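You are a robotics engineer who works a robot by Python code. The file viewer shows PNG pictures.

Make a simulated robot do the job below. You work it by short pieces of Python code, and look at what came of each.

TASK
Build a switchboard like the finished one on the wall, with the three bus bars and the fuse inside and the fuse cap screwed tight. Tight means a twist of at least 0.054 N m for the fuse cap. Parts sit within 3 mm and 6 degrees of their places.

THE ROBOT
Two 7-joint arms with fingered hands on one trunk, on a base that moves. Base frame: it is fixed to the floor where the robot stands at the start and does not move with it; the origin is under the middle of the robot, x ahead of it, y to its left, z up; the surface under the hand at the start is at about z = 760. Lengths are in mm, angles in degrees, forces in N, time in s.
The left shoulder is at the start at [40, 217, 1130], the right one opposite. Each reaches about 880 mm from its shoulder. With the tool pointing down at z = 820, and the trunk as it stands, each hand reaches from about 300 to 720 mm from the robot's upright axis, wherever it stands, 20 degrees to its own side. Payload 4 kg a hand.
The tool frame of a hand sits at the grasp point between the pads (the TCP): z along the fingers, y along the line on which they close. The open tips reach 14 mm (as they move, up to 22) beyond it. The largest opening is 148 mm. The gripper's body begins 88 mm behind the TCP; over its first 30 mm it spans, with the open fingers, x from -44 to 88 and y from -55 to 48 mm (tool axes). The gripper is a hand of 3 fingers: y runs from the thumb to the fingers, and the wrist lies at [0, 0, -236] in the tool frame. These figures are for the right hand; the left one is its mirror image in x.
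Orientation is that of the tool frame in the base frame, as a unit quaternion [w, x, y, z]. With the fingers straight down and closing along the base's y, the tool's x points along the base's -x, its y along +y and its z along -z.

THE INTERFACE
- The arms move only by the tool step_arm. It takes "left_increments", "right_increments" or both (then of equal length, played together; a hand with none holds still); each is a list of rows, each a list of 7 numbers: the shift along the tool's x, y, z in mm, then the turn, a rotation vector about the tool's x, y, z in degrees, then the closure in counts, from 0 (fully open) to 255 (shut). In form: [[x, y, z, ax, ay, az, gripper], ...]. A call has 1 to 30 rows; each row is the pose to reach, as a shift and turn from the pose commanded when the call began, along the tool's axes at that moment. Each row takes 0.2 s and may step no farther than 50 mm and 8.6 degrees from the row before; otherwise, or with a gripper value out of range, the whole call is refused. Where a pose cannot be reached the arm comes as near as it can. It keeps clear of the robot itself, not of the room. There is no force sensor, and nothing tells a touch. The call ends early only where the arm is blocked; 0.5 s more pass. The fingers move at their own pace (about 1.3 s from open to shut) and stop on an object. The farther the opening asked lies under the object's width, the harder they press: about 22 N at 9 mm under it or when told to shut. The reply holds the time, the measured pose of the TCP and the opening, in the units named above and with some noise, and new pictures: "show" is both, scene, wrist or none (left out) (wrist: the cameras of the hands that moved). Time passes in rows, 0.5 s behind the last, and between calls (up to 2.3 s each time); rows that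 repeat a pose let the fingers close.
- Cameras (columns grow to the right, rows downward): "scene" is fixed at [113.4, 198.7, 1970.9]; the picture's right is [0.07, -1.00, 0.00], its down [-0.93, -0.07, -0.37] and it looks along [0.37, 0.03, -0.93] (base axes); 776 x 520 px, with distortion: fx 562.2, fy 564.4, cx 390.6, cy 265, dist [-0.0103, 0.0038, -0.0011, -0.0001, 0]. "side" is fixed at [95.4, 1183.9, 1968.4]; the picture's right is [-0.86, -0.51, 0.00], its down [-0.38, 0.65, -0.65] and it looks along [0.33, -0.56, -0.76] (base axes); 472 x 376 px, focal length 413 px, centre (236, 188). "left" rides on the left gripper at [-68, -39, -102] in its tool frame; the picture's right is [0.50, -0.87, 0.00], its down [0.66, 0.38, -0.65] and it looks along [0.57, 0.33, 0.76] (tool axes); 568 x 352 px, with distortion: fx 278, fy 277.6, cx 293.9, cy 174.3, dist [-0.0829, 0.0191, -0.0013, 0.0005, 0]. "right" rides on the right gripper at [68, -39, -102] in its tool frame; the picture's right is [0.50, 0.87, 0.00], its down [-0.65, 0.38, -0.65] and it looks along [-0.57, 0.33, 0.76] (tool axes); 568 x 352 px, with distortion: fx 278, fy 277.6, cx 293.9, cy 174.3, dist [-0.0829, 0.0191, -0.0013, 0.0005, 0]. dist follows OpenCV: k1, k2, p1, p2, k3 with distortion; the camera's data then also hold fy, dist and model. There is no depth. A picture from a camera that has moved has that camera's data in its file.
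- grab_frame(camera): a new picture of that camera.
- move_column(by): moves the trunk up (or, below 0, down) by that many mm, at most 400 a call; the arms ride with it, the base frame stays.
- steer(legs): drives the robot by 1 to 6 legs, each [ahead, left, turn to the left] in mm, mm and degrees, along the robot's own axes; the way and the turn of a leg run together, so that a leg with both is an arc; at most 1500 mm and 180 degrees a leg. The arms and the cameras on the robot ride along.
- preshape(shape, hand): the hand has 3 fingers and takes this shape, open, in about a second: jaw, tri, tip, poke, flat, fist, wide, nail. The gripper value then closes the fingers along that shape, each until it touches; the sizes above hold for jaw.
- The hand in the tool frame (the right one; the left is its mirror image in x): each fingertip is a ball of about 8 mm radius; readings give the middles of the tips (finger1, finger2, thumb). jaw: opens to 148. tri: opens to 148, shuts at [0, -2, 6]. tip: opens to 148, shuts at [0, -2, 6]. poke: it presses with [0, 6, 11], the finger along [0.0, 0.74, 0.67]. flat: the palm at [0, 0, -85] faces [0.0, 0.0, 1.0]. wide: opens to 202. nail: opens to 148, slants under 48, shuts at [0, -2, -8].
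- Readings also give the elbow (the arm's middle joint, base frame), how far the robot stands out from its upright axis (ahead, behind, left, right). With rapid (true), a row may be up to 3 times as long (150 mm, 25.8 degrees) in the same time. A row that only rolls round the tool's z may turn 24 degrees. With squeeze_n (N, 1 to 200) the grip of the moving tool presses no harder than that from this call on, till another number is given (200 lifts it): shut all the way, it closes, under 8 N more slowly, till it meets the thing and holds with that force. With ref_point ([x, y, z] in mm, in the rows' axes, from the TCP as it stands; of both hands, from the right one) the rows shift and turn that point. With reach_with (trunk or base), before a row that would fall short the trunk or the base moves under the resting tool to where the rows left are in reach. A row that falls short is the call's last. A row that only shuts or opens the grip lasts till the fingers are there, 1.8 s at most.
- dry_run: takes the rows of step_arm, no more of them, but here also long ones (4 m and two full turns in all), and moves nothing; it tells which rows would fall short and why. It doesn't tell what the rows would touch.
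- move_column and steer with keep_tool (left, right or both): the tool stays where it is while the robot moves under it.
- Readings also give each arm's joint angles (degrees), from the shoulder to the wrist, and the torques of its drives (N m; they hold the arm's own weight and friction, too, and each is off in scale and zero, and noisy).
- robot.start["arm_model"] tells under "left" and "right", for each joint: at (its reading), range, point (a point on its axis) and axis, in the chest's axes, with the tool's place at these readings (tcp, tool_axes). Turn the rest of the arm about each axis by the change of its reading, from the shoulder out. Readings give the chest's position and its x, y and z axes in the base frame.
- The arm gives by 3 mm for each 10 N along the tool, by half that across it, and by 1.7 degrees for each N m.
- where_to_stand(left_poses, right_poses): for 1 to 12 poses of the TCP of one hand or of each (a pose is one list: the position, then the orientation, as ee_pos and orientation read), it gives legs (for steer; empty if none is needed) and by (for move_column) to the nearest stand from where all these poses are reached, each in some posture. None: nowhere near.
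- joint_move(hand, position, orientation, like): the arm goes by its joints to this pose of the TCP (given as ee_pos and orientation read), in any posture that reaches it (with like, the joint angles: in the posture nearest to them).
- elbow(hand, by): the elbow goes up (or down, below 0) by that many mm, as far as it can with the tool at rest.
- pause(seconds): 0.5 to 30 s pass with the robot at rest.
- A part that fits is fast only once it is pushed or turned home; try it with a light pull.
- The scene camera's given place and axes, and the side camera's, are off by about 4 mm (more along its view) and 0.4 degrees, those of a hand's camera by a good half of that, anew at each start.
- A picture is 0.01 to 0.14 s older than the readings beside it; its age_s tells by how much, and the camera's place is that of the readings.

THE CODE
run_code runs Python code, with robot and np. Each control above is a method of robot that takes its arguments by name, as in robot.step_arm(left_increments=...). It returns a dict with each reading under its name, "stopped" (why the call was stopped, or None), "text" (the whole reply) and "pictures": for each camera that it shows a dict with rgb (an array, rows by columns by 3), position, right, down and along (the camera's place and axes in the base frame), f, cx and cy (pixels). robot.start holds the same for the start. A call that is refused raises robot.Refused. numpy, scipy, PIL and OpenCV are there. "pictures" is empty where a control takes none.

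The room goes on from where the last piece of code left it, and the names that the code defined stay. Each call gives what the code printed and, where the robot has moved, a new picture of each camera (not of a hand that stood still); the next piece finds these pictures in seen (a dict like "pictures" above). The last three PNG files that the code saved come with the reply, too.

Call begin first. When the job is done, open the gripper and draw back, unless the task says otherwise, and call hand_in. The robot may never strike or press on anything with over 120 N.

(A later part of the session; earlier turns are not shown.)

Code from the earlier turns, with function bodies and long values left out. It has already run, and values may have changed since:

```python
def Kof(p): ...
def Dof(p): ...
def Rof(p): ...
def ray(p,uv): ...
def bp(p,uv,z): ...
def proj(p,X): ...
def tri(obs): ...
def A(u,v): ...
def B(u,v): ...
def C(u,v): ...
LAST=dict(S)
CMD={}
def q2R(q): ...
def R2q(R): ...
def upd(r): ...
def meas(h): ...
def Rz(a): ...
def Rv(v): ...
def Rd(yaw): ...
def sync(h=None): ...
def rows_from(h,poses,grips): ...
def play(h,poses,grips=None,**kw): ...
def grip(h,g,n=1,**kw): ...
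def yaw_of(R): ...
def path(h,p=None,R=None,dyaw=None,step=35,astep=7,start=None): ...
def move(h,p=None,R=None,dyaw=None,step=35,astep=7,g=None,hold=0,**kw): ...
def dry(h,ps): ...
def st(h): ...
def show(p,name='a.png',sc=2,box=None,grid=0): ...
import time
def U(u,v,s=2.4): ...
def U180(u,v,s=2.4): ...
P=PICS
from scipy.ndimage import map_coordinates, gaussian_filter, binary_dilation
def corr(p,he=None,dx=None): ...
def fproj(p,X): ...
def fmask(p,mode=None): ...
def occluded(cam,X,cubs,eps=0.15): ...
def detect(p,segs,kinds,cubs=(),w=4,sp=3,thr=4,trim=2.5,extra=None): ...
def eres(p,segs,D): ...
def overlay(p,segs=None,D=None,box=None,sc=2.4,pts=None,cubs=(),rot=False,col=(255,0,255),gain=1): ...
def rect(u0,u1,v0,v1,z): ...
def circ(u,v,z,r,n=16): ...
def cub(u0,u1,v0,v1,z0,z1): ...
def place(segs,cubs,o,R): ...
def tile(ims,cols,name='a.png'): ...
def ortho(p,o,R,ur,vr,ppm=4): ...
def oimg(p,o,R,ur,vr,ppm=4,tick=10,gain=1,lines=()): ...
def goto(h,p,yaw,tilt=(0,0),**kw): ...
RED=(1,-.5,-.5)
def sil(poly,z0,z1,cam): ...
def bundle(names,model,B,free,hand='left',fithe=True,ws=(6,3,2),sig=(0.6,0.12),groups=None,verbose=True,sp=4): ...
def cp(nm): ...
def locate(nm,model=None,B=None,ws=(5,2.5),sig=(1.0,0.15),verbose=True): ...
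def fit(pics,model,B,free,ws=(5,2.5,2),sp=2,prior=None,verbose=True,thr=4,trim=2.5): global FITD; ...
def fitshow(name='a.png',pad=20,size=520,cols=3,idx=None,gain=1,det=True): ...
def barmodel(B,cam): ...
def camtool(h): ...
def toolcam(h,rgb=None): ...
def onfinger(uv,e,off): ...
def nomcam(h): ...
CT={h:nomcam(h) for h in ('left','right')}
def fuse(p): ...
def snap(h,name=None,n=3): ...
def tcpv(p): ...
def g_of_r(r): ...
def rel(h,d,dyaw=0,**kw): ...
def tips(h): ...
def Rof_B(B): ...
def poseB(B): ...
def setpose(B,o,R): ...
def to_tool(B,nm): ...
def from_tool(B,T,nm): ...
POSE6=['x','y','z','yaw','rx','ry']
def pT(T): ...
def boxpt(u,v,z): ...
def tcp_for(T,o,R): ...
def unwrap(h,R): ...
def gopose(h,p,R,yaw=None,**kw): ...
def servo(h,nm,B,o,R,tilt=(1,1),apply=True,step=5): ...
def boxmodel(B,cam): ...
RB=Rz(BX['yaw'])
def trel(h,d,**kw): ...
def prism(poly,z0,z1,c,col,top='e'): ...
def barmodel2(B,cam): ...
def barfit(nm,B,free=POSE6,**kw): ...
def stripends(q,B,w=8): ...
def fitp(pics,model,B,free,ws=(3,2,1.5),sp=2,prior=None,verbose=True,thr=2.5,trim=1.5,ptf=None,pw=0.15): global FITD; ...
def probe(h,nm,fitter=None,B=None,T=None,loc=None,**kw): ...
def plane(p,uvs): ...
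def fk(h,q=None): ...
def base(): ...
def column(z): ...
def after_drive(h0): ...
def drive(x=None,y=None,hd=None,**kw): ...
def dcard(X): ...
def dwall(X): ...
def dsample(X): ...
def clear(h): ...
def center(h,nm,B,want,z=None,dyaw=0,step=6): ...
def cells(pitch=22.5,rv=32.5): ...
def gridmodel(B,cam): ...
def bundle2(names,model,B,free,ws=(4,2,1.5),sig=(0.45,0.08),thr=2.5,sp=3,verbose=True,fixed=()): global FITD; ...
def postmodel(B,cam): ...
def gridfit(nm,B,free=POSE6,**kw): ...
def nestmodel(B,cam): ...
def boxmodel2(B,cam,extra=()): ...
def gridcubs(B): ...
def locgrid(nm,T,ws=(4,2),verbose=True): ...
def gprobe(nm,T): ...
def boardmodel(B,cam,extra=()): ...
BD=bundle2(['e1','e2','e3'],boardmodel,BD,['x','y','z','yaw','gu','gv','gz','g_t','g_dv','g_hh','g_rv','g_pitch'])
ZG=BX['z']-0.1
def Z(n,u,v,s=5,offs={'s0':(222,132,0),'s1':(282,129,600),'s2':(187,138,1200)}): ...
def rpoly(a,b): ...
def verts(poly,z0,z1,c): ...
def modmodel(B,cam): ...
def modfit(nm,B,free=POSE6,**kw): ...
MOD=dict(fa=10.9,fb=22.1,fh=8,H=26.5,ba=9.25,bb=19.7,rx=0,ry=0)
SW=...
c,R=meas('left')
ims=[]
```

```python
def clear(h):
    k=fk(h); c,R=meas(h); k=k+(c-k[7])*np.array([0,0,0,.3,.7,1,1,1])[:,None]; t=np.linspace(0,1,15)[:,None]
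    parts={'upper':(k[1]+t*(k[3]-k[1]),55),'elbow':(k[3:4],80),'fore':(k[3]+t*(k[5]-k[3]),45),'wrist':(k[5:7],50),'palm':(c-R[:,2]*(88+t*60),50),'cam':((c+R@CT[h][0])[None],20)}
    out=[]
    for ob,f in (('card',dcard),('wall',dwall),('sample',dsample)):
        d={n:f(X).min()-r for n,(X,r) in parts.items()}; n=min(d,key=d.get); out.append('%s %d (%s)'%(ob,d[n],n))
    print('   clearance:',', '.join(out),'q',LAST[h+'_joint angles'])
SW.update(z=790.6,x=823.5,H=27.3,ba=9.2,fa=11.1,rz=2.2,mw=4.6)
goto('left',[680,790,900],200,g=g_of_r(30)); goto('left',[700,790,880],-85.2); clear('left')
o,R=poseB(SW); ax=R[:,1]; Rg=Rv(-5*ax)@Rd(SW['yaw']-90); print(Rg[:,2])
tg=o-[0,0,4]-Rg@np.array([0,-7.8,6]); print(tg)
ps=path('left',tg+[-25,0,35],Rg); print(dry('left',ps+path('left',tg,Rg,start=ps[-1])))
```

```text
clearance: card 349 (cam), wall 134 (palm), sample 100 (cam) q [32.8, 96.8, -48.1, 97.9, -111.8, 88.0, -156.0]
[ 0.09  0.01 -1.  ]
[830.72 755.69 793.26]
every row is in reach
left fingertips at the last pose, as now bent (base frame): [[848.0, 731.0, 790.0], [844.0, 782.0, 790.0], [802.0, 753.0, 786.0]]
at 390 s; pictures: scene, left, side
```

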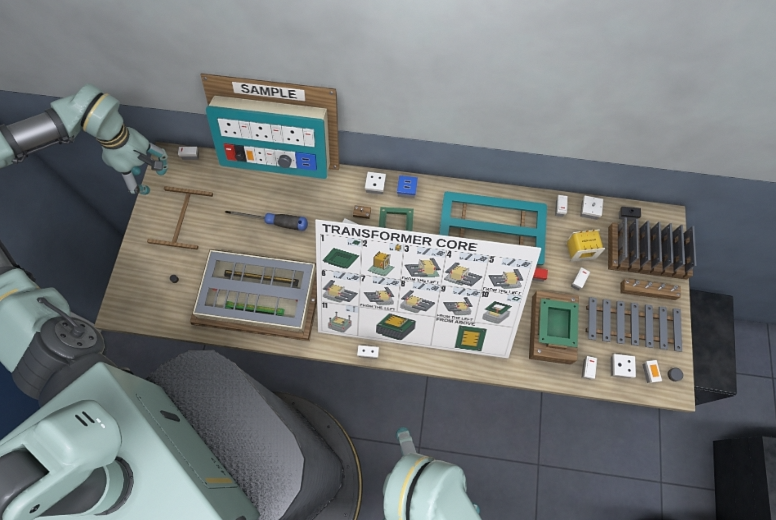

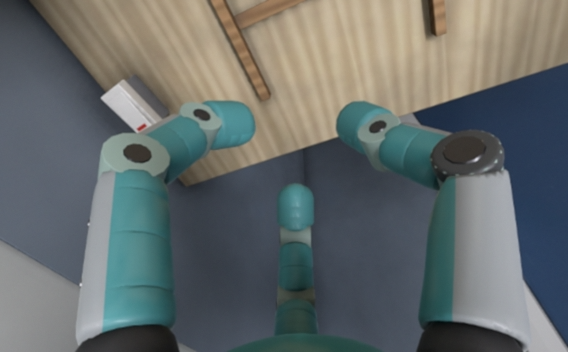

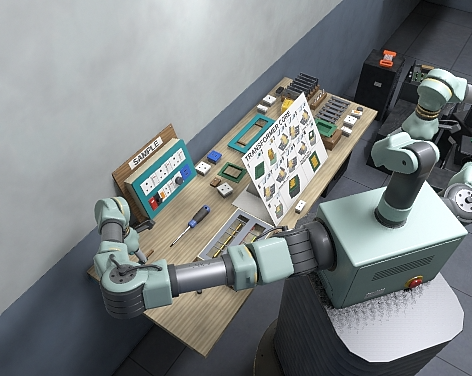

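```python
gopose('left',tg+[-30,0,35],Rg,step=20); clear('left'); snap('left','s3')
gopose('left',tg+[-2,0,22],Rg,step=8); clear('left'); st('left'); snap('left','s4')
for n in ('s3','s4'):
    b=modfit(n,SW,['x','y','yaw'],ws=(5,3,2))
SW=bundle2(['s0','s1','s2','s3','s4','h3','h0'],modmodel,dict(SW,x=b['x'],y=b['y']),['x','y','z','yaw','fa','fb','fh','H','ba','bb','mv','mw','ml','rz'],ws=(3,2,1.5),sp=1.5)
fitshow(idx=[3,4],size=650,pad=8)
```

```text
clearance: card 365 (cam), wall 39 (palm), sample 16 (cam) q [40.7, 76.4, -43.7, 74.9, -132.3, 97.2, -167.9]
   clearance: card 381 (cam), wall 17 (palm), sample 17 (cam) q [50.3, 73.1, -54.6, 65.4, -129.2, 92.7, -171.7]
left p [823.8 753.7 817.5] yaw -86.0 tilt [ 5.92 -0.2 ] err [-4.92 -1.99  2.24] [-0.54 -0.94 -0.79] w 43.6 
   q [50.3, 73.1, -54.6, 65.4, -129.2, 92.7, -171.7] elbow [549.8, 873.2, 1095.4] chest [62.8, 559.1, 1161.7] base [60.0, 559.8, -41.9]
fit n [257] med [0.25] x=824.83(0.03) y=753.91(0.04) yaw=5.19(0.14)
fit n [319] med [0.34] x=824.21(0.03) y=753.45(0.03) yaw=4.90(0.11)
bundle n [164, 203, 192, 215, 271, 122, 45] med [0.15, 0.14, 0.16, 0.15, 0.13, 0.17, 0.14] x=825.10(0.34) y=754.88(0.19) z=788.80(0.39) yaw=4.98(0.09) fa=11.12(0.04) fb=22.32(0.06) fh=8.30(0.07) H=27.90(0.14) ba=9.20(0.07) bb=19.94(0.07) mv=12.36(0.08) mw=4.90(0.22) ml=1.44(0.05) rz=2.50(0.15) max dx [0.67 0.6  0.72 0.02 0.05 0.04]
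at 394 s; pictures: scene, left, side, a.png
```

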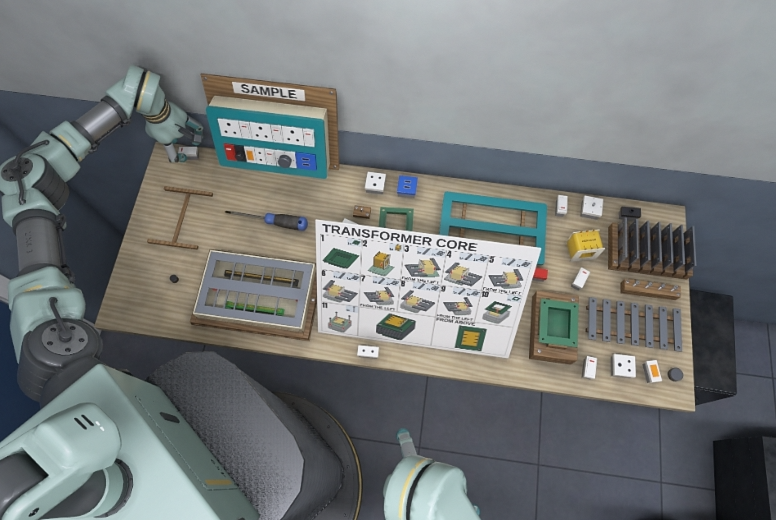

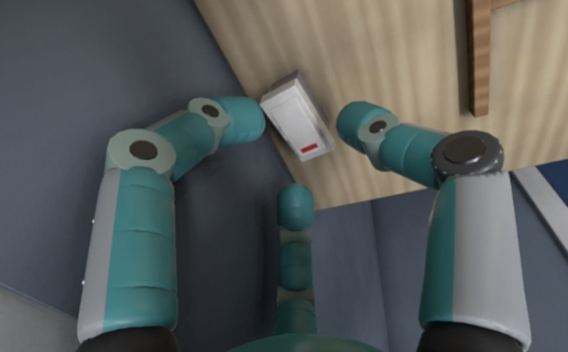

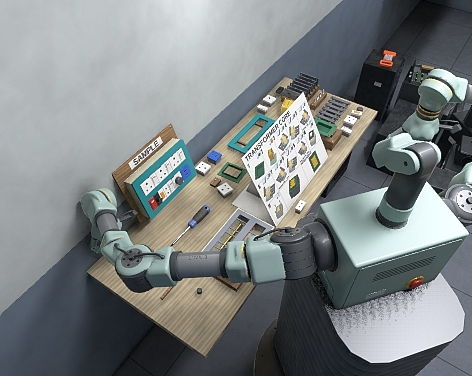

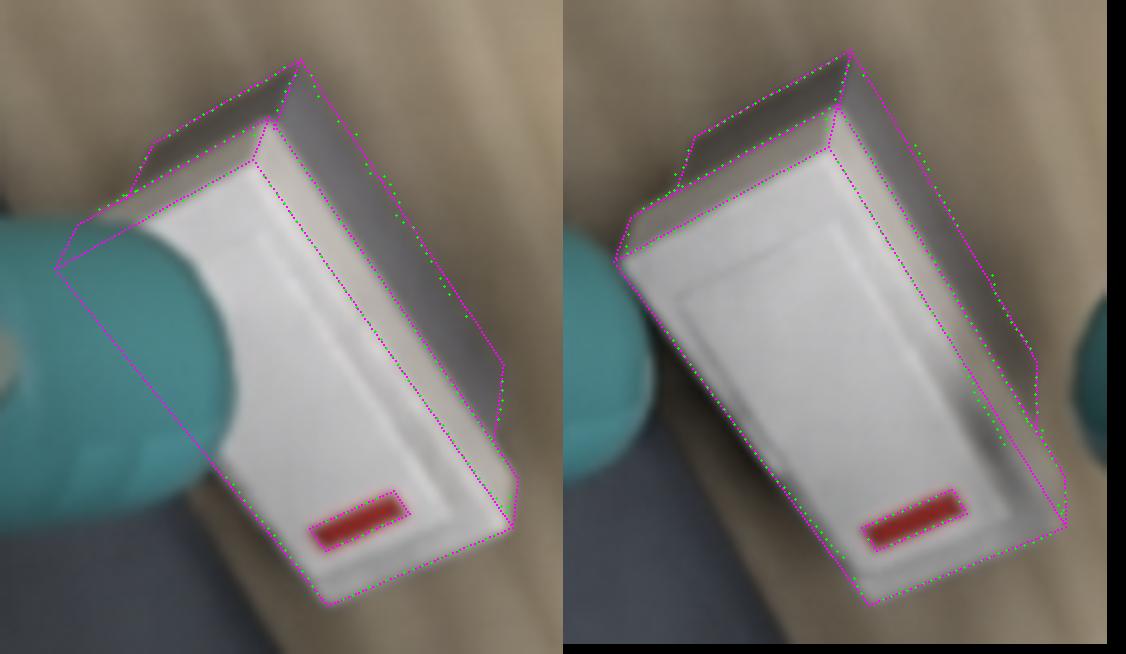

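```python
print(P['s3']['tips'],P['s4']['tips']); print('tq',LAST['left_joint torques'])
for i in range(3):
    rel('left',[-6,0,0],step=3); upd(robot.pause(seconds=0.5)); st('left'); print('tq',LAST['left_joint torques'],LAST['left_fingertips'])
snap('left','s5'); tile([show(n,None,1.6) for n in ('s4','s5')],2)
```

```text
[[-26.4, 15.1, 6.2], [25.9, 15.1, 6.0], [0.2, -30.2, 5.5]] [[-25.4, 10.9, 5.7], [25.9, 15.1, 6.0], [0.2, -30.2, 5.5]]
tq [11.82, 14.93, 8.57, -0.4, -0.4, -1.8, 0.44]
left p [820.1 754.9 817.2] yaw -85.8 tilt [5.74 0.13] err [-2.62 -0.79  1.94] [-0.23 -0.77 -0.61] w 44.6 
   q [49.5, 73.8, -54.6, 66.8, -128.9, 92.6, -170.5] elbow [550.4, 880.2, 1093.5] chest [64.8, 558.9, 1161.3] base [60.3, 559.8, -41.9]
tq [10.84, 15.55, 7.26, -0.43, -0.3, -0.81, 0.29] [[-26.1, 17.3, 6.7], [25.9, 15.1, 6.0], [0.2, -30.2, 5.5]]
left p [816.4 754.6 815.8] yaw -85.1 tilt [5.1  0.14] err [-0.32 -1.09  0.54] [-0.29 -0.13  0.12] w 44.9 
   q [49.0, 74.4, -54.6, 68.2, -128.6, 92.9, -169.1] elbow [543.7, 880.8, 1096.4] chest [65.5, 558.5, 1161.1] base [60.3, 559.8, -41.9]
tq [8.33, 15.62, 6.45, 0.75, 0.14, 0.27, 0.0] [[-26.2, 15.0, 5.9], [25.9, 15.1, 6.0], [0.2, -30.2, 5.5]]
left p [810.7 755.  815.1] yaw -85.1 tilt [5.01 0.21] err [-0.02 -0.69 -0.16] [-0.21 -0.04  0.04] w 44.9 
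   q [48.0, 75.3, -54.4, 70.1, -128.1, 92.3, -167.7] elbow [543.7, 883.5, 1096.9] chest [65.4, 558.5, 1161.1] base [60.3, 559.8, -41.9]
tq [8.67, 16.11, 6.31, 0.5, 0.13, 0.26, -0.01] [[-26.2, 15.0, 5.9], [25.9, 15.1, 6.0], [0.2, -30.2, 5.5]]
at 399 s; pictures: scene, left, side, a.png
```

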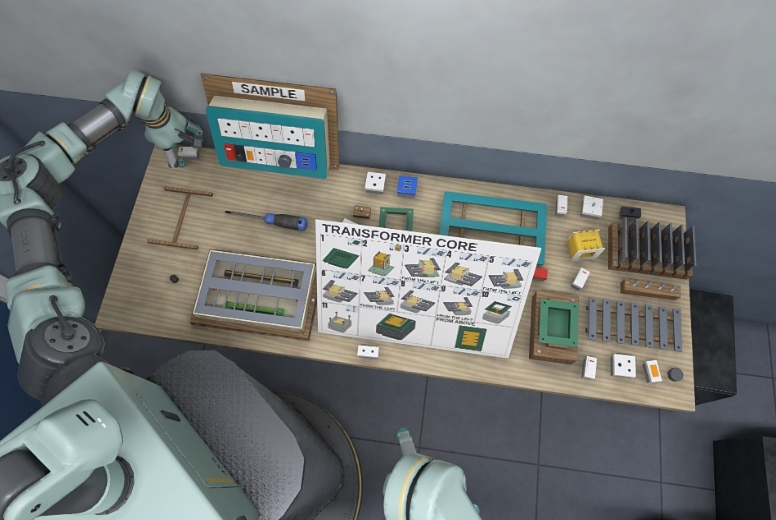

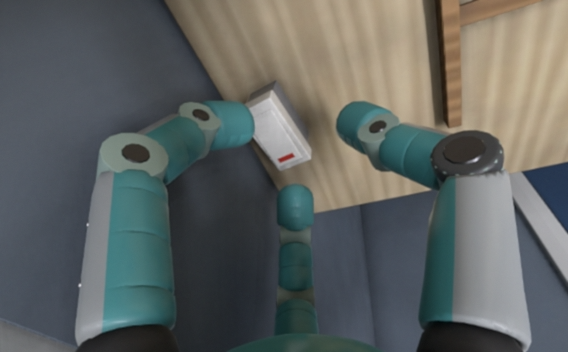

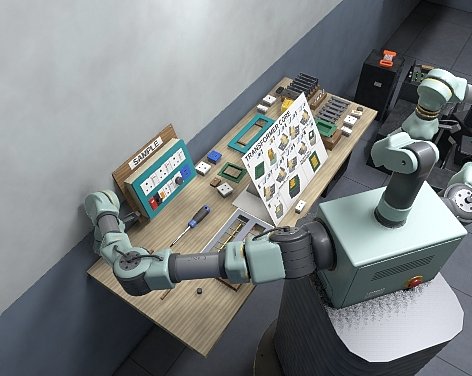

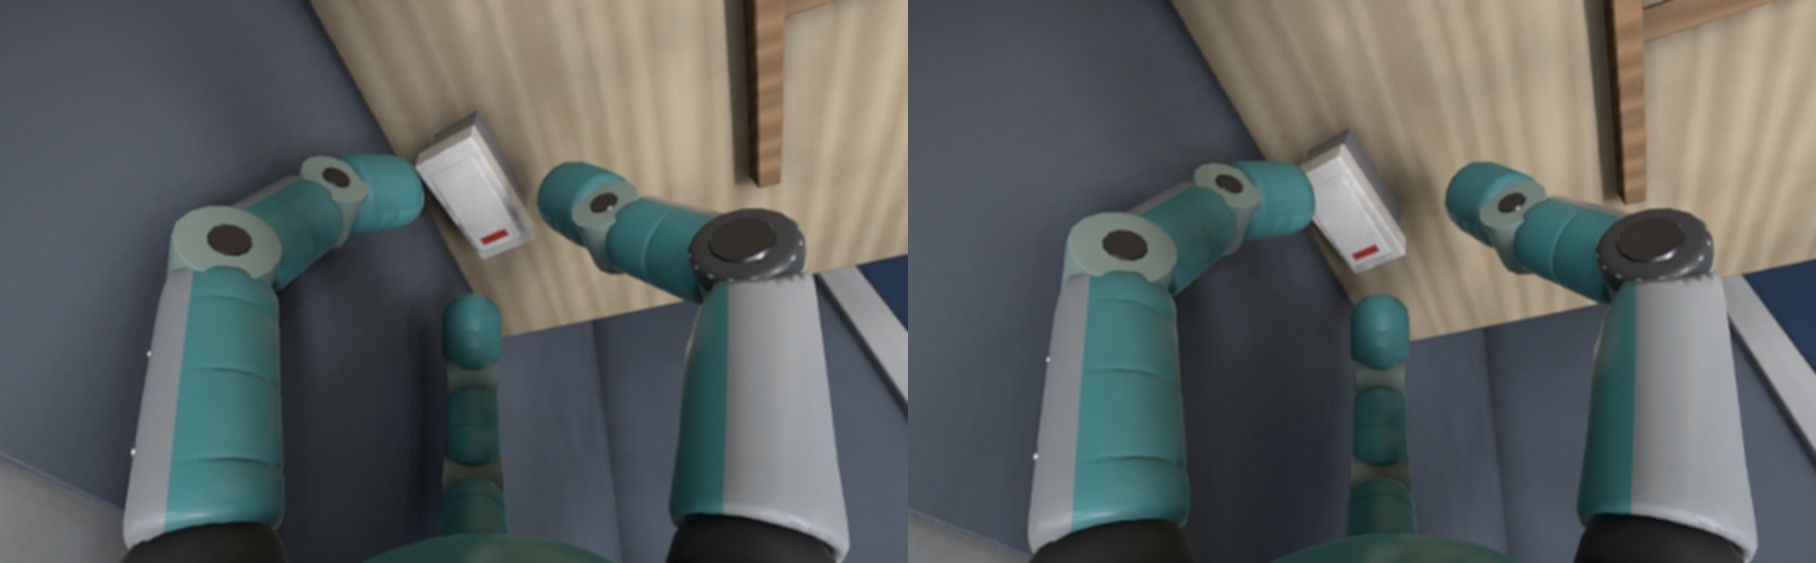

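```python
def dwall(X): return 814+0.061*(X[:,1]-100)-X[:,0]
def knuck(h,c=None,R=None,r=None):
    if c is None: c,R=meas(h)
    out=[]
    for t in LAST[h+'_fingertips']:
        rr=np.hypot(*t[:2]) if r is None else r; e=np.r_[np.array(t[:2])/np.hypot(*t[:2]),0]
        out+=[c+R@(e*rr+[0,0,6]),c+R@(e*(14+0.82*rr)+[0,0,-13]),c+R@(e*(38+0.42*rr)+[0,0,-42]),c+R@(e*42+[0,0,-85])]
    return np.array(out)
print('knuckle-wall now',dwall(knuck('left')).min()-10,' at first touch',dwall(knuck('left',np.array([817,754.6,815.8]),CMD['left'][1])).min()-10)
SW.update(fa=11.1,fb=22.25,fh=8.2,H=27.8,ba=9.2,bb=19.9,mv=12.35,mw=4.9,ml=1.45,rz=2.4,z=790.5)
P['s5'].pop('dx',None); b=modfit('s5',SW,['x','y','yaw'],ws=(5,3,2))
o,R=poseB(b); Rg=Rv(-9*R[:,1])@Rd(b['yaw']-90); tg=o-[0,0,3.5]-Rg@np.array([0,16.3,6]); print(tg,'planned wall gap',dwall(knuck('left',tg,Rg,38)).min()-10)
gopose('left',tg+[-4,0,22],Rg,step=5); grip('left',g_of_r(38),2); st('left'); clear('left'); snap('left','s6')
b=modfit('s6',b,['x','y','yaw','z'],ws=(5,3,2),prior=dict(z=0.7)); pT(to_tool(b,'s6'))
fitshow(size=600,pad=30)
```

```text
knuckle-wall now 5.659987134075436  at first touch -0.6749365014009072
fit n [291] med [0.43] x=824.04(0.03) y=754.00(0.04) yaw=5.03(0.12)
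[807.07 752.5  790.38] planned wall gap 10.05775576857377
left p [802.3 753.7 813.4] yaw -85.1 tilt [8.95 0.63] err [-0.77  1.2   1.02] [-0.14 -0.02 -0.08] w 60.0 
   q [43.6, 78.3, -53.5, 77.9, -127.9, 86.1, -159.1] elbow [536.4, 899.9, 1102.4] chest [65.4, 558.6, 1161.1] base [60.3, 559.8, -41.9]
   clearance: card 368 (cam), wall 15 (palm), sample 14 (cam) q [43.6, 78.3, -53.5, 77.9, -127.9, 86.1, -159.1]
fit n [296] med [0.17] x=824.89(0.09) y=755.33(0.10) yaw=5.07(0.13) z=788.90(0.17)
   in tool: o [ 0.07 18.34 27.64] rot [ 0.19  8.94 90.17]
at 402 s; pictures: scene, left, side, a.png
```

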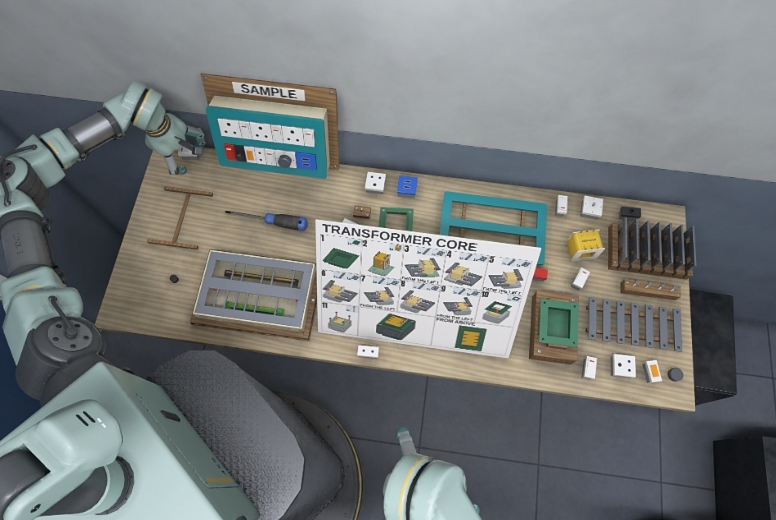

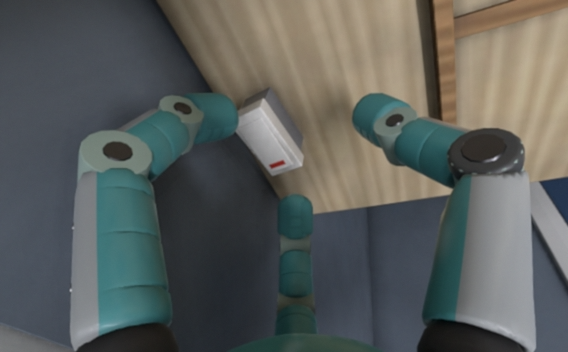

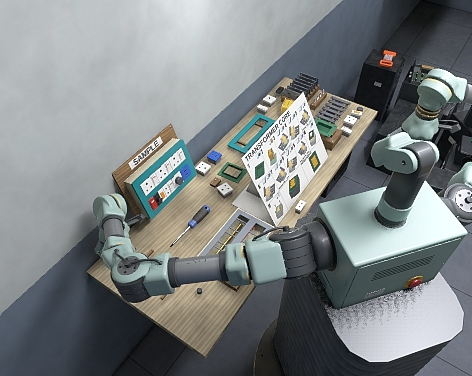

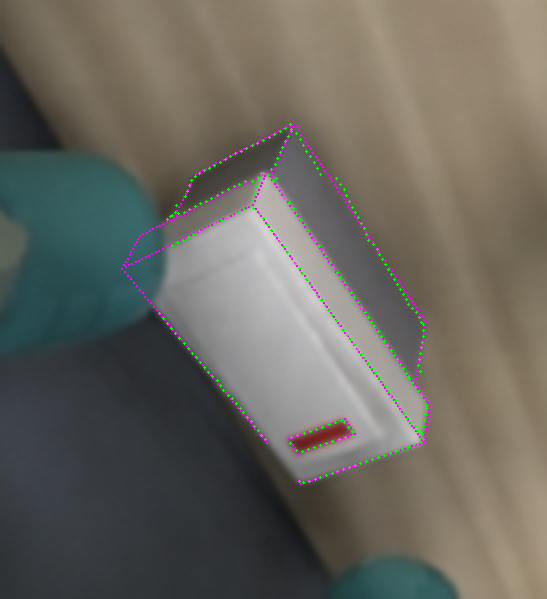

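```python
def align(h,nm,B,pl,pt,Rt=None,lift=0,step=5,apply=True):
    """bring the thing's local point pl to the tool point pt (as measured in picture nm); Rt optional world orientation"""
    o,R=poseB(B); c,Rv_=tcpv(nm); pc,Rc=P[nm]['cmd']; Rn=Rv_ if Rt is None else Rt
    cn=o+R@np.array(pl,float)-Rn@np.array(pt,float)+[0,0,lift]
    return gopose(h,pc+cn-c,Rn@Rv_.T@Rc,step=step,astep=3)
align('left','s6',b,(0,0,-3.5),(0,16.3,6),lift=8); rel('left',[0,0,-8],step=4); st('left'); snap('left','s7')
b=modfit('s7',b,['x','y','yaw','z'],ws=(3,2),prior=dict(z=0.7)); pT(to_tool(b,'s7')); tips('left')
grip('left',g_of_r(25),3,squeeze_n=8); tips('left'); snap('left','s8')
b8=modfit('s8',b,ws=(6,3,2),prior=dict(z=0.5,rx=2,ry=2)); pT(to_tool(b8,'s8'))
tile([show(n,None,3,(170,50,420,250)) for n in ('s7','s8')],2)
```

```text
left p [808.3 752.6 788.1] yaw -85.1 tilt [8.95 0.47] err [-0.12 -0.37  0.29] [-0.31 -0.02 -0.09] w 60.0 
   q [42.1, 75.8, -53.8, 74.2, -127.5, 82.9, -159.4] elbow [536.2, 892.3, 1089.8] chest [65.4, 558.5, 1161.1] base [60.3, 559.8, -41.9]
fit n [317] med [0.24] x=825.70(0.09) y=755.90(0.10) yaw=5.28(0.11) z=788.59(0.15)
   in tool: o [ 1.49 16.77  2.29] rot [ 0.25  8.97 90.38]
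  w 60.0 tips [[-33.0, 19.5, 6.9], [33.0, 18.5, 6.4], [0.3, -37.9, 6.2]] r [38.33 37.83 37.9 ] tcp-cmd [ 0.08 -0.37  0.49]
  w 46.3 tips [[-28.0, 12.0, 5.6], [27.8, 12.3, 5.1], [0.0, -24.4, 4.3]] r [30.46 30.4  24.4 ] tcp-cmd [ 0.18 -0.47  0.49]
fit n [167] med [0.2] x=825.97(0.16) y=755.53(0.18) z=788.14(0.28) yaw=5.65(0.20) rx=-1.12(0.29) ry=-8.10(0.16)
   in tool: o [ 1.23 16.84  2.74] rot [-0.72  0.86 90.79]
at 413 s; pictures: scene, left, side, a.png
```

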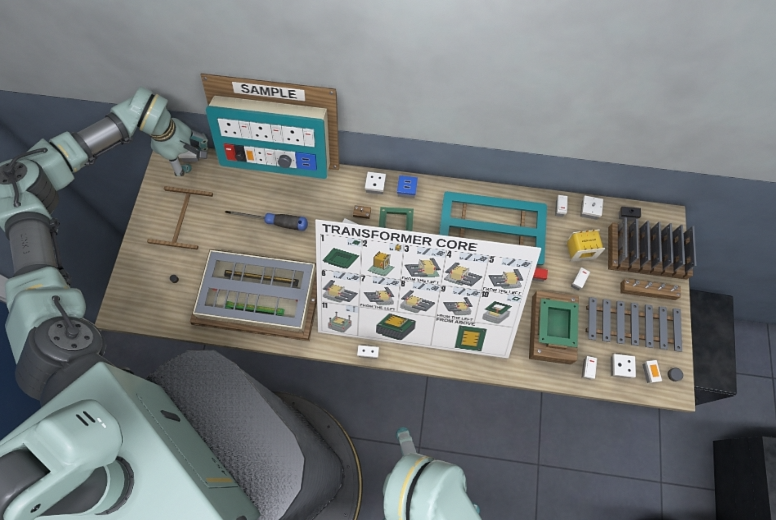

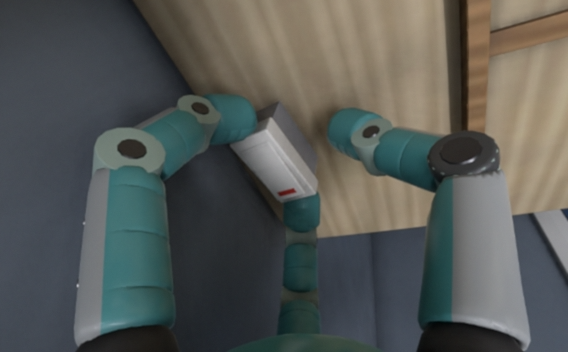

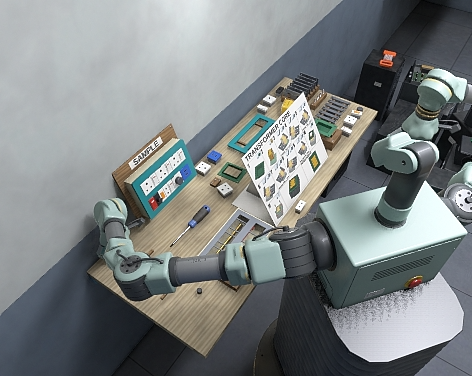

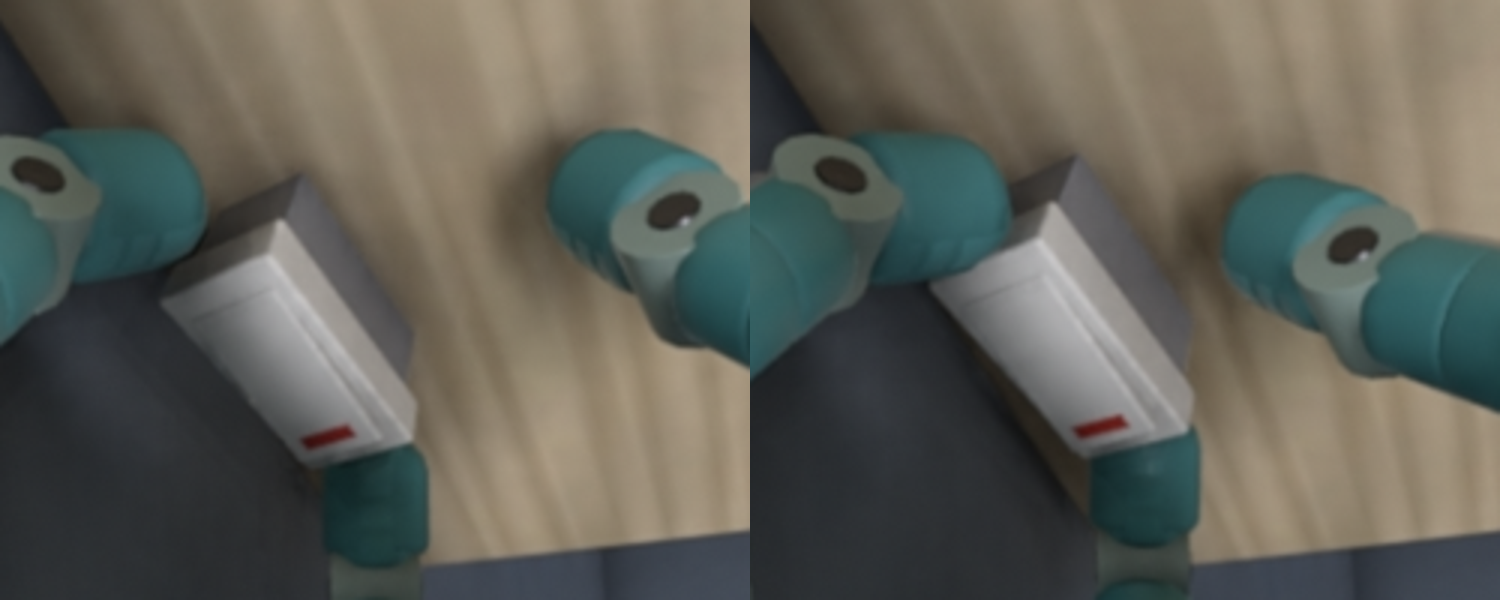

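```python
b8=modfit('s8',dict(b,x=b['x']-4),ws=(4,2,1.5),prior=dict(z=0.5,rx=2,ry=2)); T=to_tool(b8,'s8'); pT(T)
rel('left',[-3,0,7],step=3); rel('left',[-57,30,0],step=12); snap('left','s9'); b9=modfit('s9',from_tool(b8,T,'s9'),ws=(4,2,1.5),prior=dict(z=0.5,rx=2,ry=2)); pT(to_tool(b9,'s9'))
rel('left',[0,0,-7],step=2); grip('left',g_of_r(39),3); rel('left',[0,0,22],step=8)
Rg=Rd(b9['yaw']-90); gopose('left',CMD['left'][0],Rg); snap('left','s10')
b=modfit('s10',dict(b9,z=789,rx=0,ry=0),['x','y','yaw','z'],ws=(5,3,2),prior=dict(z=0.7)); pT(to_tool(b,'s10'))
fitshow(size=600,pad=30)
```

```text
fit n [258] med [0.26] x=820.63(0.09) y=754.08(0.11) z=788.90(0.17) yaw=6.40(0.14) rx=0.11(0.17) ry=2.11(0.13)
   in tool: o [ 0.23 11.58  1.15] rot [ 0.63 11.07 91.54]
fit n [261] med [0.25] x=759.42(0.10) y=783.38(0.11) z=796.14(0.17) yaw=6.82(0.15) rx=0.53(0.19) ry=2.27(0.12)
   in tool: o [ 0.12 11.55  0.97] rot [ 1.03 11.24 91.92]
fit n [227] med [0.2] x=761.53(0.07) y=782.56(0.10) yaw=5.33(0.18) z=789.30(0.18)
   in tool: o [-0.16 12.85 21.67] rot [ 0.42  0.01 88.37]
at 426 s; pictures: scene, left, side, a.png
```

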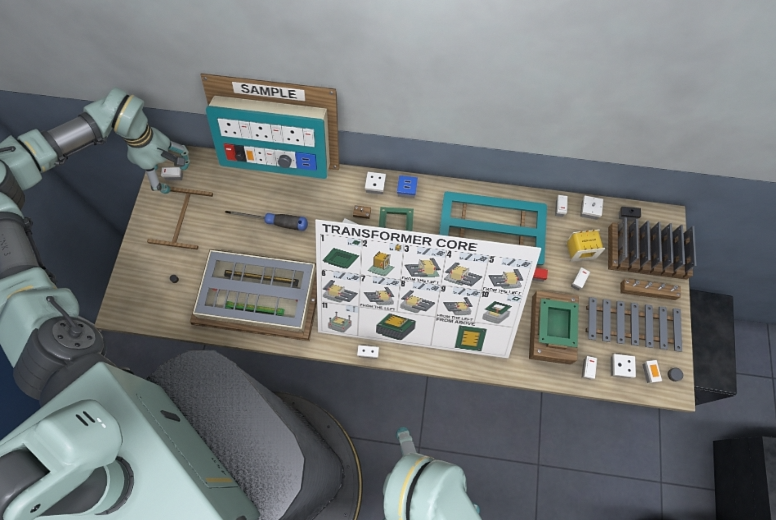

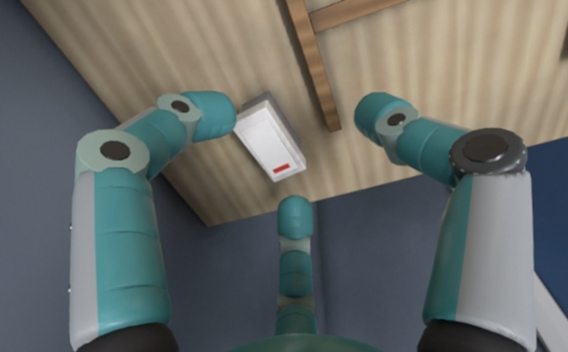

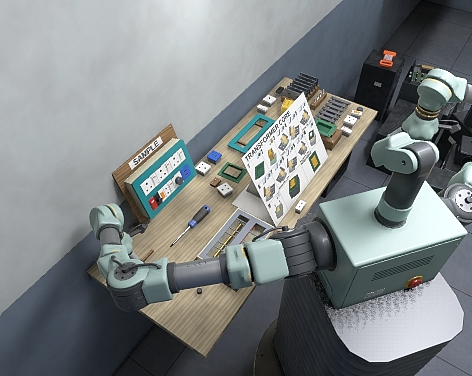

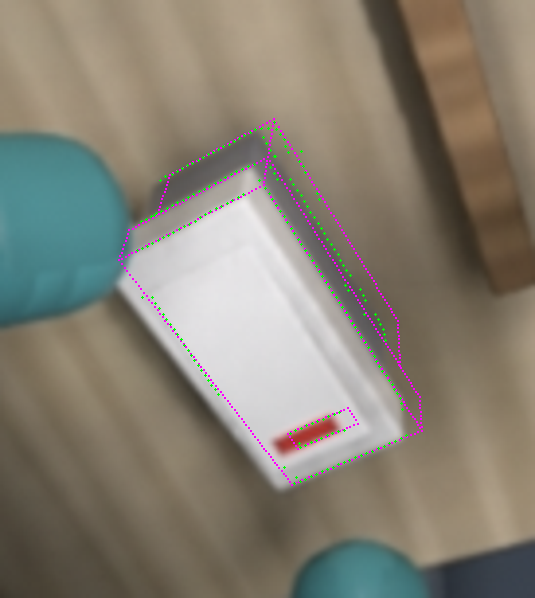

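```python
def samples(q,model,B,step=1.2):
    s,k,c=model(B,q['position']); X=[];Tn=[];K=[]
    for e,kk in zip(s,k):
        if kk is None: continue
        L=np.linalg.norm(e[1]-e[0]); n=max(1,int(L/step)); t=(np.arange(n)+.5)/n
        X.append(e[0]+np.outer(t,e[1]-e[0])); Tn.append(np.tile((e[1]-e[0])/L,(n,1)))
        K.append(np.tile(np.zeros(3) if kk in ('e','R','r') else np.ones(3)/3 if kk=='+' else -np.ones(3)/3 if kk=='-' else np.array(kk,float),(n,1)))
    X,Tn,K=map(np.concatenate,(X,Tn,K)); ok=~occluded(q['position'],X,c)
    return X[ok],Tn[ok],K[ok]
def grads(q,sg=0.9):
    key='_g%.1f'%sg; p=P.get(q['name'],q)
    if key not in p:
        a=np.sqrt(p['rgb'].astype(np.float32)+8)*24
        p[key]=(gaussian_filter(a,(sg,sg,0),order=(0,1,0)),gaussian_filter(a,(sg,sg,0),order=(1,0,0)))
    return p[key]
def score(q,X,Tn,K,cap=7,sg=0.9):
    """X (...,N,3)"""
    gx,gy=grads(q,sg); uv=fproj(q,X); tg=fproj(q,X+Tn*.05)-uv; tg/=np.linalg.norm(tg,axis=-1,keepdims=True)+1e-9
    H,W=q['_m'].shape; ins=(uv[...,0]>1)&(uv[...,0]<W-2)&(uv[...,1]>1)&(uv[...,1]<H-2)
    iu=np.clip(np.round(uv[...,0]).astype(int),0,W-1); iv=np.clip(np.round(uv[...,1]).astype(int),0,H-1)
    gn=gx[iv,iu]*tg[...,1:2]-gy[iv,iu]*tg[...,0:1]; gt=gx[iv,iu]*tg[...,0:1]+gy[iv,iu]*tg[...,1:2]
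    v=np.where(np.abs(K).sum(-1)>0,(gn*K).sum(-1),np.sqrt((gn**2).mean(-1)))-np.sqrt((gt**2).mean(-1))
    v=cap*np.tanh(np.clip(v,0,None)/cap); v=np.where(ins&~q['_m'][iv,iu],v,0.3*cap)
    return v.mean(-1)
def coarse(nm,model,B,rng=6,yr=6,step=0.6,ystep=2,verbose=False,sg=0.9):
    q=cp(nm); B=dict(B); g=np.arange(-rng,rng+.01,step); G=np.stack(np.meshgrid(g,g,[0.],indexing='ij'),-1).reshape(-1,1,3); best=(-1,)
    for dy in np.arange(-yr,yr+.01,ystep):
        X,Tn,K=samples(q,model,dict(B,yaw=B['yaw']+dy)); s=score(q,X+G,Tn,K,sg=sg); i=s.argmax()
        if s[i]>best[0]: best=(s[i],dy,G[i,0])
    B.update(x=B['x']+best[2][0],y=B['y']+best[2][1],yaw=B['yaw']+best[1]); B['_score']=best[0]
    if verbose: print('   coarse',np.round(best[0],2),best[1],best[2])
    return B
t0=time.time(); b=coarse('s10',modmodel,dict(b,z=789.3),verbose=True); print(time.time()-t0)
b=modfit('s10',b,['x','y','yaw','z'],ws=(2,1.5),prior=dict(z=0.7))
goto('left',[735,790,830],-30); snap('left','s11'); goto('left',[730,790,830],30); goto('left',[750,790,815],95); snap('left','s12'); goto('left',[750,790,850],150); snap('left','s13'); goto('left',[755,785,812],200); snap('left','s14')
SW=bundle2(['s10','s11','s12','s13','s14'],modmodel,b,['x','y','z','yaw','fa','fb','fh','H','ba','bb','mv','mw','ml','rz'],ws=(3,2,1.5),sp=1.5)
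fitshow(size=380,pad=8,cols=5)
```

```text
coarse 5.29 0.0 [ 2.4 -0.   0. ]
0.35337209701538086
fit n [318] med [0.14] x=764.19(0.05) y=782.90(0.08) yaw=5.47(0.10) z=789.10(0.15)
bundle n [277, 195, 279, 231, 278] med [0.08, 0.05, 0.26, 0.15, 0.11] x=764.23(0.22) y=782.86(0.21) z=789.44(0.41) yaw=5.25(0.07) fa=10.93(0.03) fb=22.17(0.06) fh=8.75(0.08) H=26.96(0.16) ba=9.23(0.05) bb=19.99(0.07) mv=12.37(0.05) mw=4.83(0.13) ml=1.38(0.03) rz=2.33(0.09) max dx [0.69 0.75 0.48 0.05 0.06 0.05]
at 440 s; pictures: scene, left, side, a.png
```

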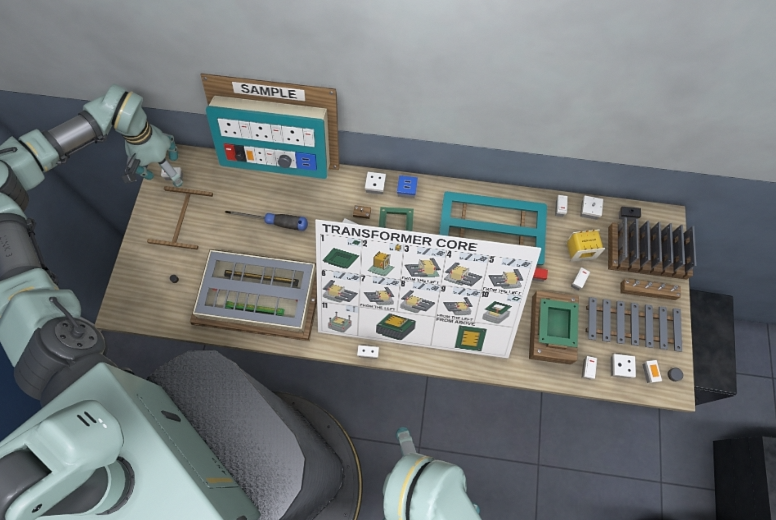

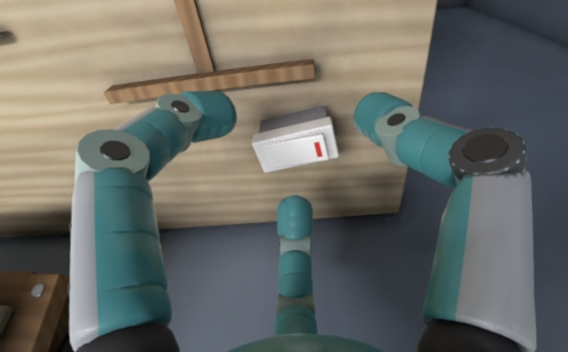

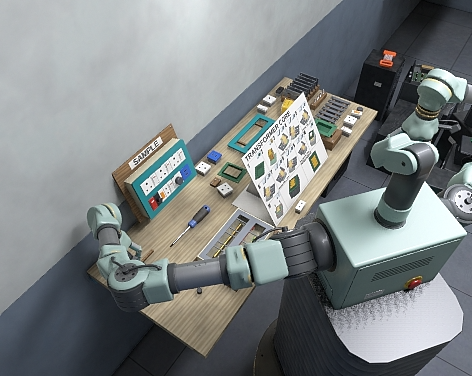

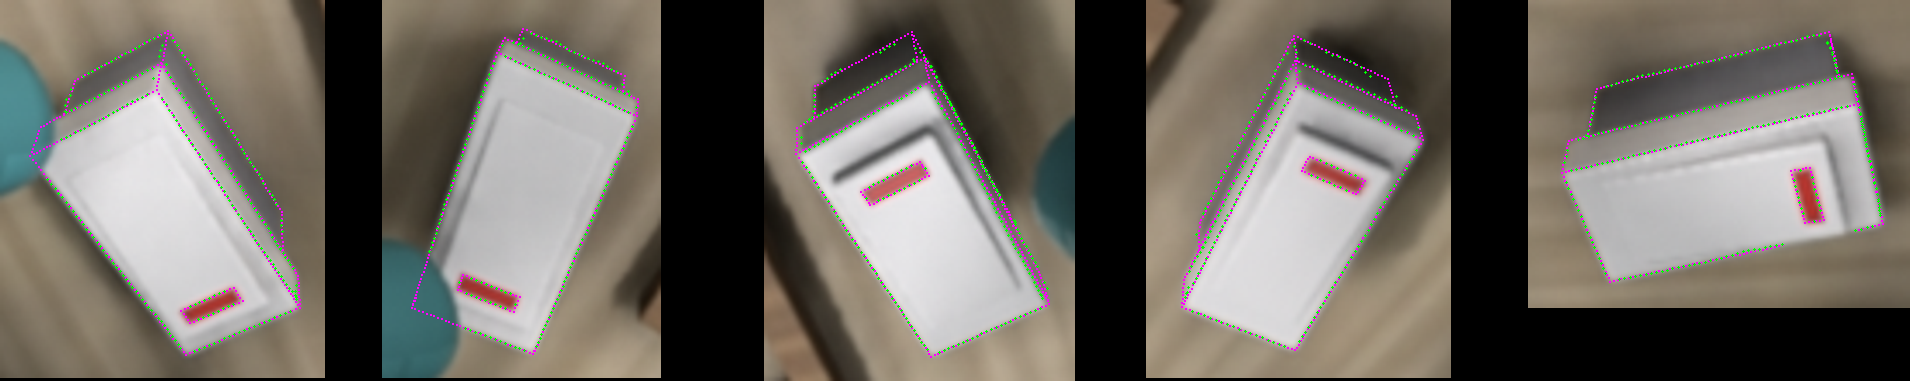

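```python
MOD=dict(fa=10.95,fb=22.17,fh=8.6,H=27.0,ba=9.23,bb=19.97,rx=0,ry=0); ZM=789.5
SW.update(MOD); SW={k:v for k,v in SW.items() if not k.startswith('_')}
def findmod(nm,B,rng=4,yr=4,zs=0.5,verbose=True):
    P[nm].pop('dx',None); b=coarse(nm,modmodel,dict(B,z=ZM,rx=0,ry=0),rng=rng,yr=yr)
    return modfit(nm,b,['x','y','yaw','z'],ws=(2,1.5),prior=dict(z=zs),verbose=verbose)
def heldmod(nm,B,T,rng=0,verbose=True,pz=0.3,pr=1.5):
    b=from_tool(B,T,nm)
    if rng: b=coarse(nm,modmodel,b,rng=rng,yr=4)
    b=modfit(nm,b,ws=(2.5,1.5),prior=dict(z=pz,rx=pr,ry=pr),verbose=verbose); T=to_tool(b,nm)
    if verbose: pT(T)
    return b,T
goto('left',[735,790,835],150,g=g_of_r(38)); goto('left',[725,790,835],-40); Rg=Rd(SW['yaw']-90); o,R=poseB(SW)
gopose('left',o-Rg@np.array([0,8.5,2.5])+[0,0,22],Rg,yaw=-85); snap('left','s15'); b=findmod('s15',SW); pT(to_tool(b,'s15'))
align('left','s15',b,(0,0,0),(0,8.5,2.5),Rd(b['yaw']-90),lift=6); rel('left',[0,0,-6],step=3); snap('left','s16'); b=findmod('s16',b); T=to_tool(b,'s16'); pT(T)
grip('left',255,3,squeeze_n=5); tips('left'); snap('left','s17'); b17,T=heldmod('s17',b,T,rng=5)
grip('left',255,3,squeeze_n=12); tips('left'); rel('left',[0,0,15],step=4); snap('left','s18'); b18,T=heldmod('s18',b17,T,rng=3)
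tile([show(n,None,2.6,(190,60,400,240)) for n in ('s16','s17')]+[overlay(cp('s18'),modmodel(b18,cp('s18')['position'])[0],None,(190,60,400,240),2.6,cubs=modmodel(b18,cp('s18')['position'])[2])],3)
```

```text
fit n [323] med [0.08] x=764.28(0.05) y=783.15(0.07) yaw=5.46(0.10) z=789.39(0.15)
   in tool: o [ 0.46  8.43 24.93] rot [ 0.42 -0.11 90.16]
fit n [357] med [0.08] x=763.52(0.04) y=782.77(0.07) yaw=5.29(0.09) z=789.14(0.12)
   in tool: o [-0.39  8.17  2.44] rot [-0.04  0.37 90.07]
  w 25.2 tips [[-28.2, 16.0, 5.1], [27.7, 14.8, 6.6], [-0.2, -5.5, 5.0]] r [32.42 31.41  5.5 ] tcp-cmd [-0.12 -0.73  0.22]
fit n [188] med [0.14] x=767.17(0.07) y=783.37(0.09) z=789.46(0.17) yaw=5.34(0.13) rx=-0.29(0.17) ry=3.22(0.16)
   in tool: o [-0.13 11.86  2.14] rot [-0.33  3.59 90.12]
  w 25.4 tips [[-26.8, 14.5, 5.0], [26.8, 14.1, 6.2], [0.0, -5.1, 3.5]] r [30.47 30.28  5.1 ] tcp-cmd [-0.12 -0.73  0.22]
fit n [177] med [0.14] x=767.59(0.08) y=783.57(0.10) z=805.03(0.17) yaw=4.70(0.15) rx=0.38(0.19) ry=4.66(0.17)
   in tool: o [-0.27 12.4   1.73] rot [ 0.29  5.07 89.5 ]
at 459 s; pictures: scene, left, side, a.png
```

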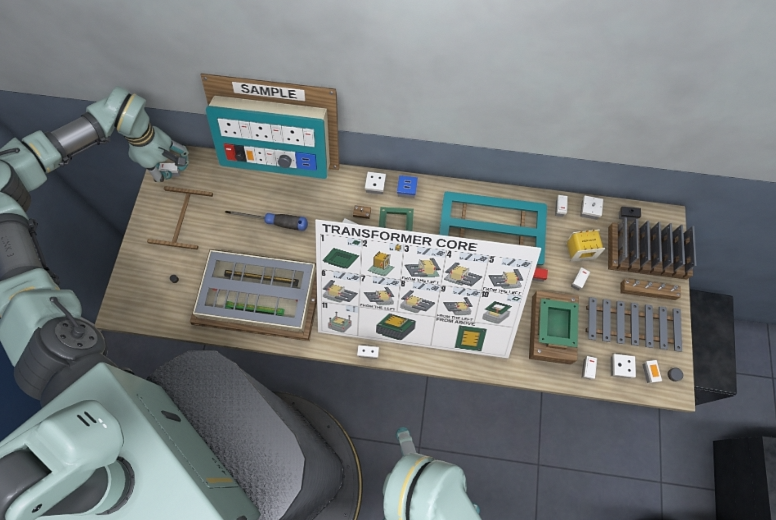

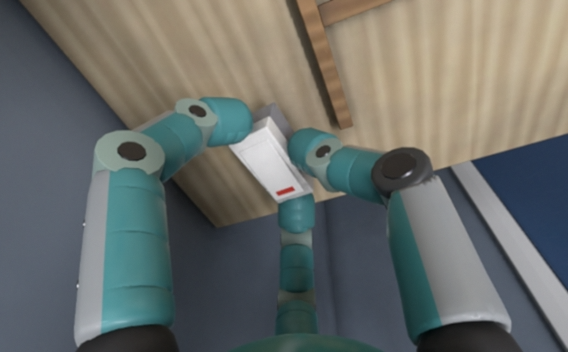

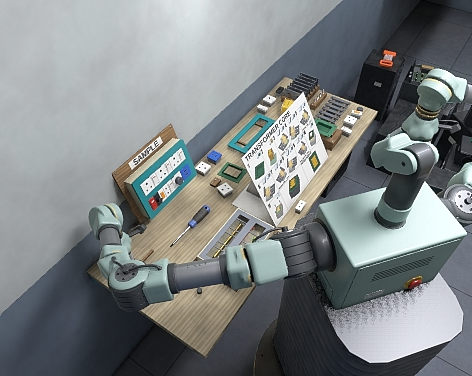

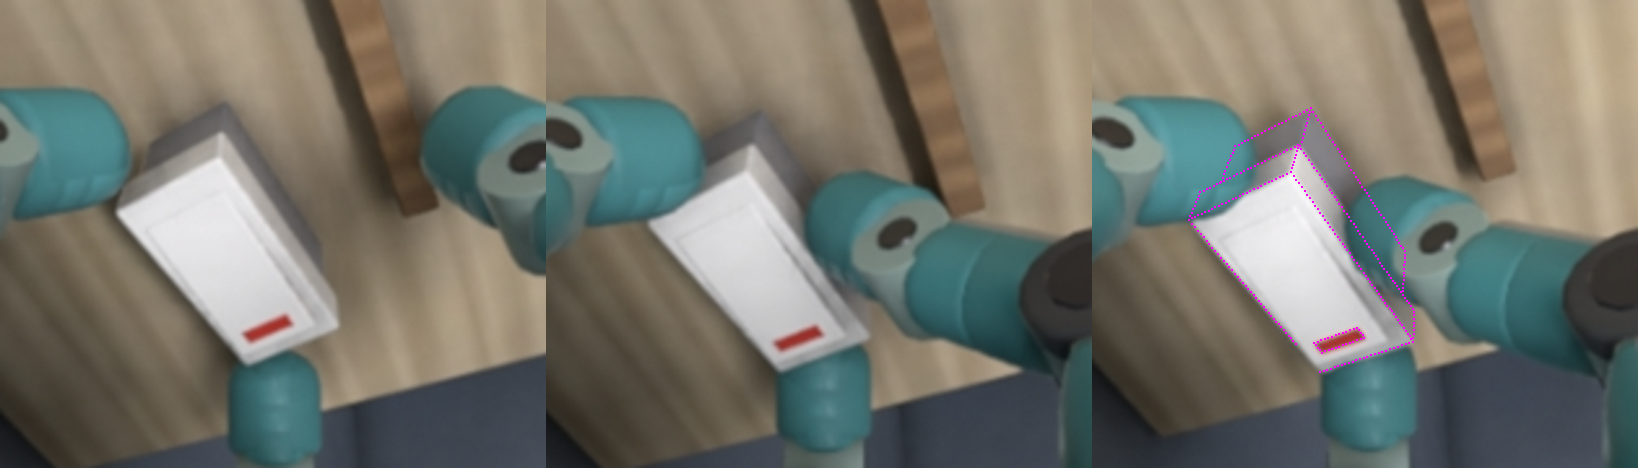

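```python
CELL=cells(22.5,33.03)
def cellpose(i,dz):
    """pose of a module's top whose body's foot is dz above the grid"""
    u,v,n=CELL[i]; return boxpt(u,v,ZG+MOD['H']+dz),RB
def modcubs(b):
    return [(c,R,h+1.5) for c,R,h in modmodel(dict(b,occ=[]),np.zeros(3))[2]]
def locboard(nm,b=None,ws=(4,2),verbose=True,sig=(1.2,0.25)):
    P[nm].pop('dx',None); ex=modcubs(b) if b else []
    locate(nm,lambda B,cam: boardmodel(B,cam,ex),BD,ws=ws,verbose=verbose,sig=sig)
TM=T; BM=b18
pt,Rt=tcp_for(TM,*cellpose(5,12)); print(pt,yaw_of(Rt),Rt[:,2])
rel('left',[-20,0,60],step=15); goto('left',[600,720,890],30,step=30)
ps=path('left',[pt[0],pt[1]+40,890],Rt,dyaw=146); print(dry('left',ps+path('left',pt,Rt,start=ps[-1])))
gopose('left',[pt[0],pt[1]+40,890],Rt,yaw=176); clear('left'); gopose('left',pt+[0,20,10],Rt,step=15); clear('left'); st('left')
snap('left','m1'); b,T=heldmod('m1',BM,TM); locboard('m1',b)
q=cp('m1'); b=from_tool(BM,T,'m1'); s,k,c=boardmodel(BD,q['position'],modcubs(b)); overlay(q,s[[x is not None for x in k]],None,None,2.4,cubs=c).save('a.png')
```

```text
[509.66 448.32 845.4 ] 177.10936089206132 [-0.01 -0.09 -1.  ]
every row is in reach
left fingertips at the last pose, as now bent (base frame): [[482.0, 434.0, 843.0], [536.0, 431.0, 843.0], [510.0, 452.0, 841.0]]
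   clearance: card 72 (palm), wall 202 (elbow), sample 151 (elbow) q [52.1, 53.0, -48.1, 131.5, -152.5, 135.1, 146.6]
   clearance: card 51 (palm), wall 207 (elbow), sample 144 (elbow) q [49.2, 49.7, -50.8, 127.9, -156.4, 131.5, 147.2]
left p [510.2 468.1 856.9] yaw 177.1 tilt [-0.59 -5.14] err [ 0.54 -0.22  1.5 ] [-0.1   0.    0.01] w 24.5 
   q [49.2, 49.7, -50.8, 127.9, -156.4, 131.5, 147.2] elbow [568.0, 752.8, 1006.4] chest [65.6, 556.7, 1160.1] base [60.3, 559.8, -41.9]
fit n [168] med [0.26] x=508.87(0.10) y=455.34(0.11) z=856.43(0.19) yaw=-94.39(0.15) rx=-0.00(0.20) ry=-1.11(0.23)
   in tool: o [-0.45 12.74  1.77] rot [ 0.2   4.07 88.56]
locate m1 714 med 0.27 dx [-0.23  0.44 -0.61 -0.18  0.07 -0.12] sd [0.06 0.06 0.06]
at 471 s; pictures: scene, left, side, a.png
```

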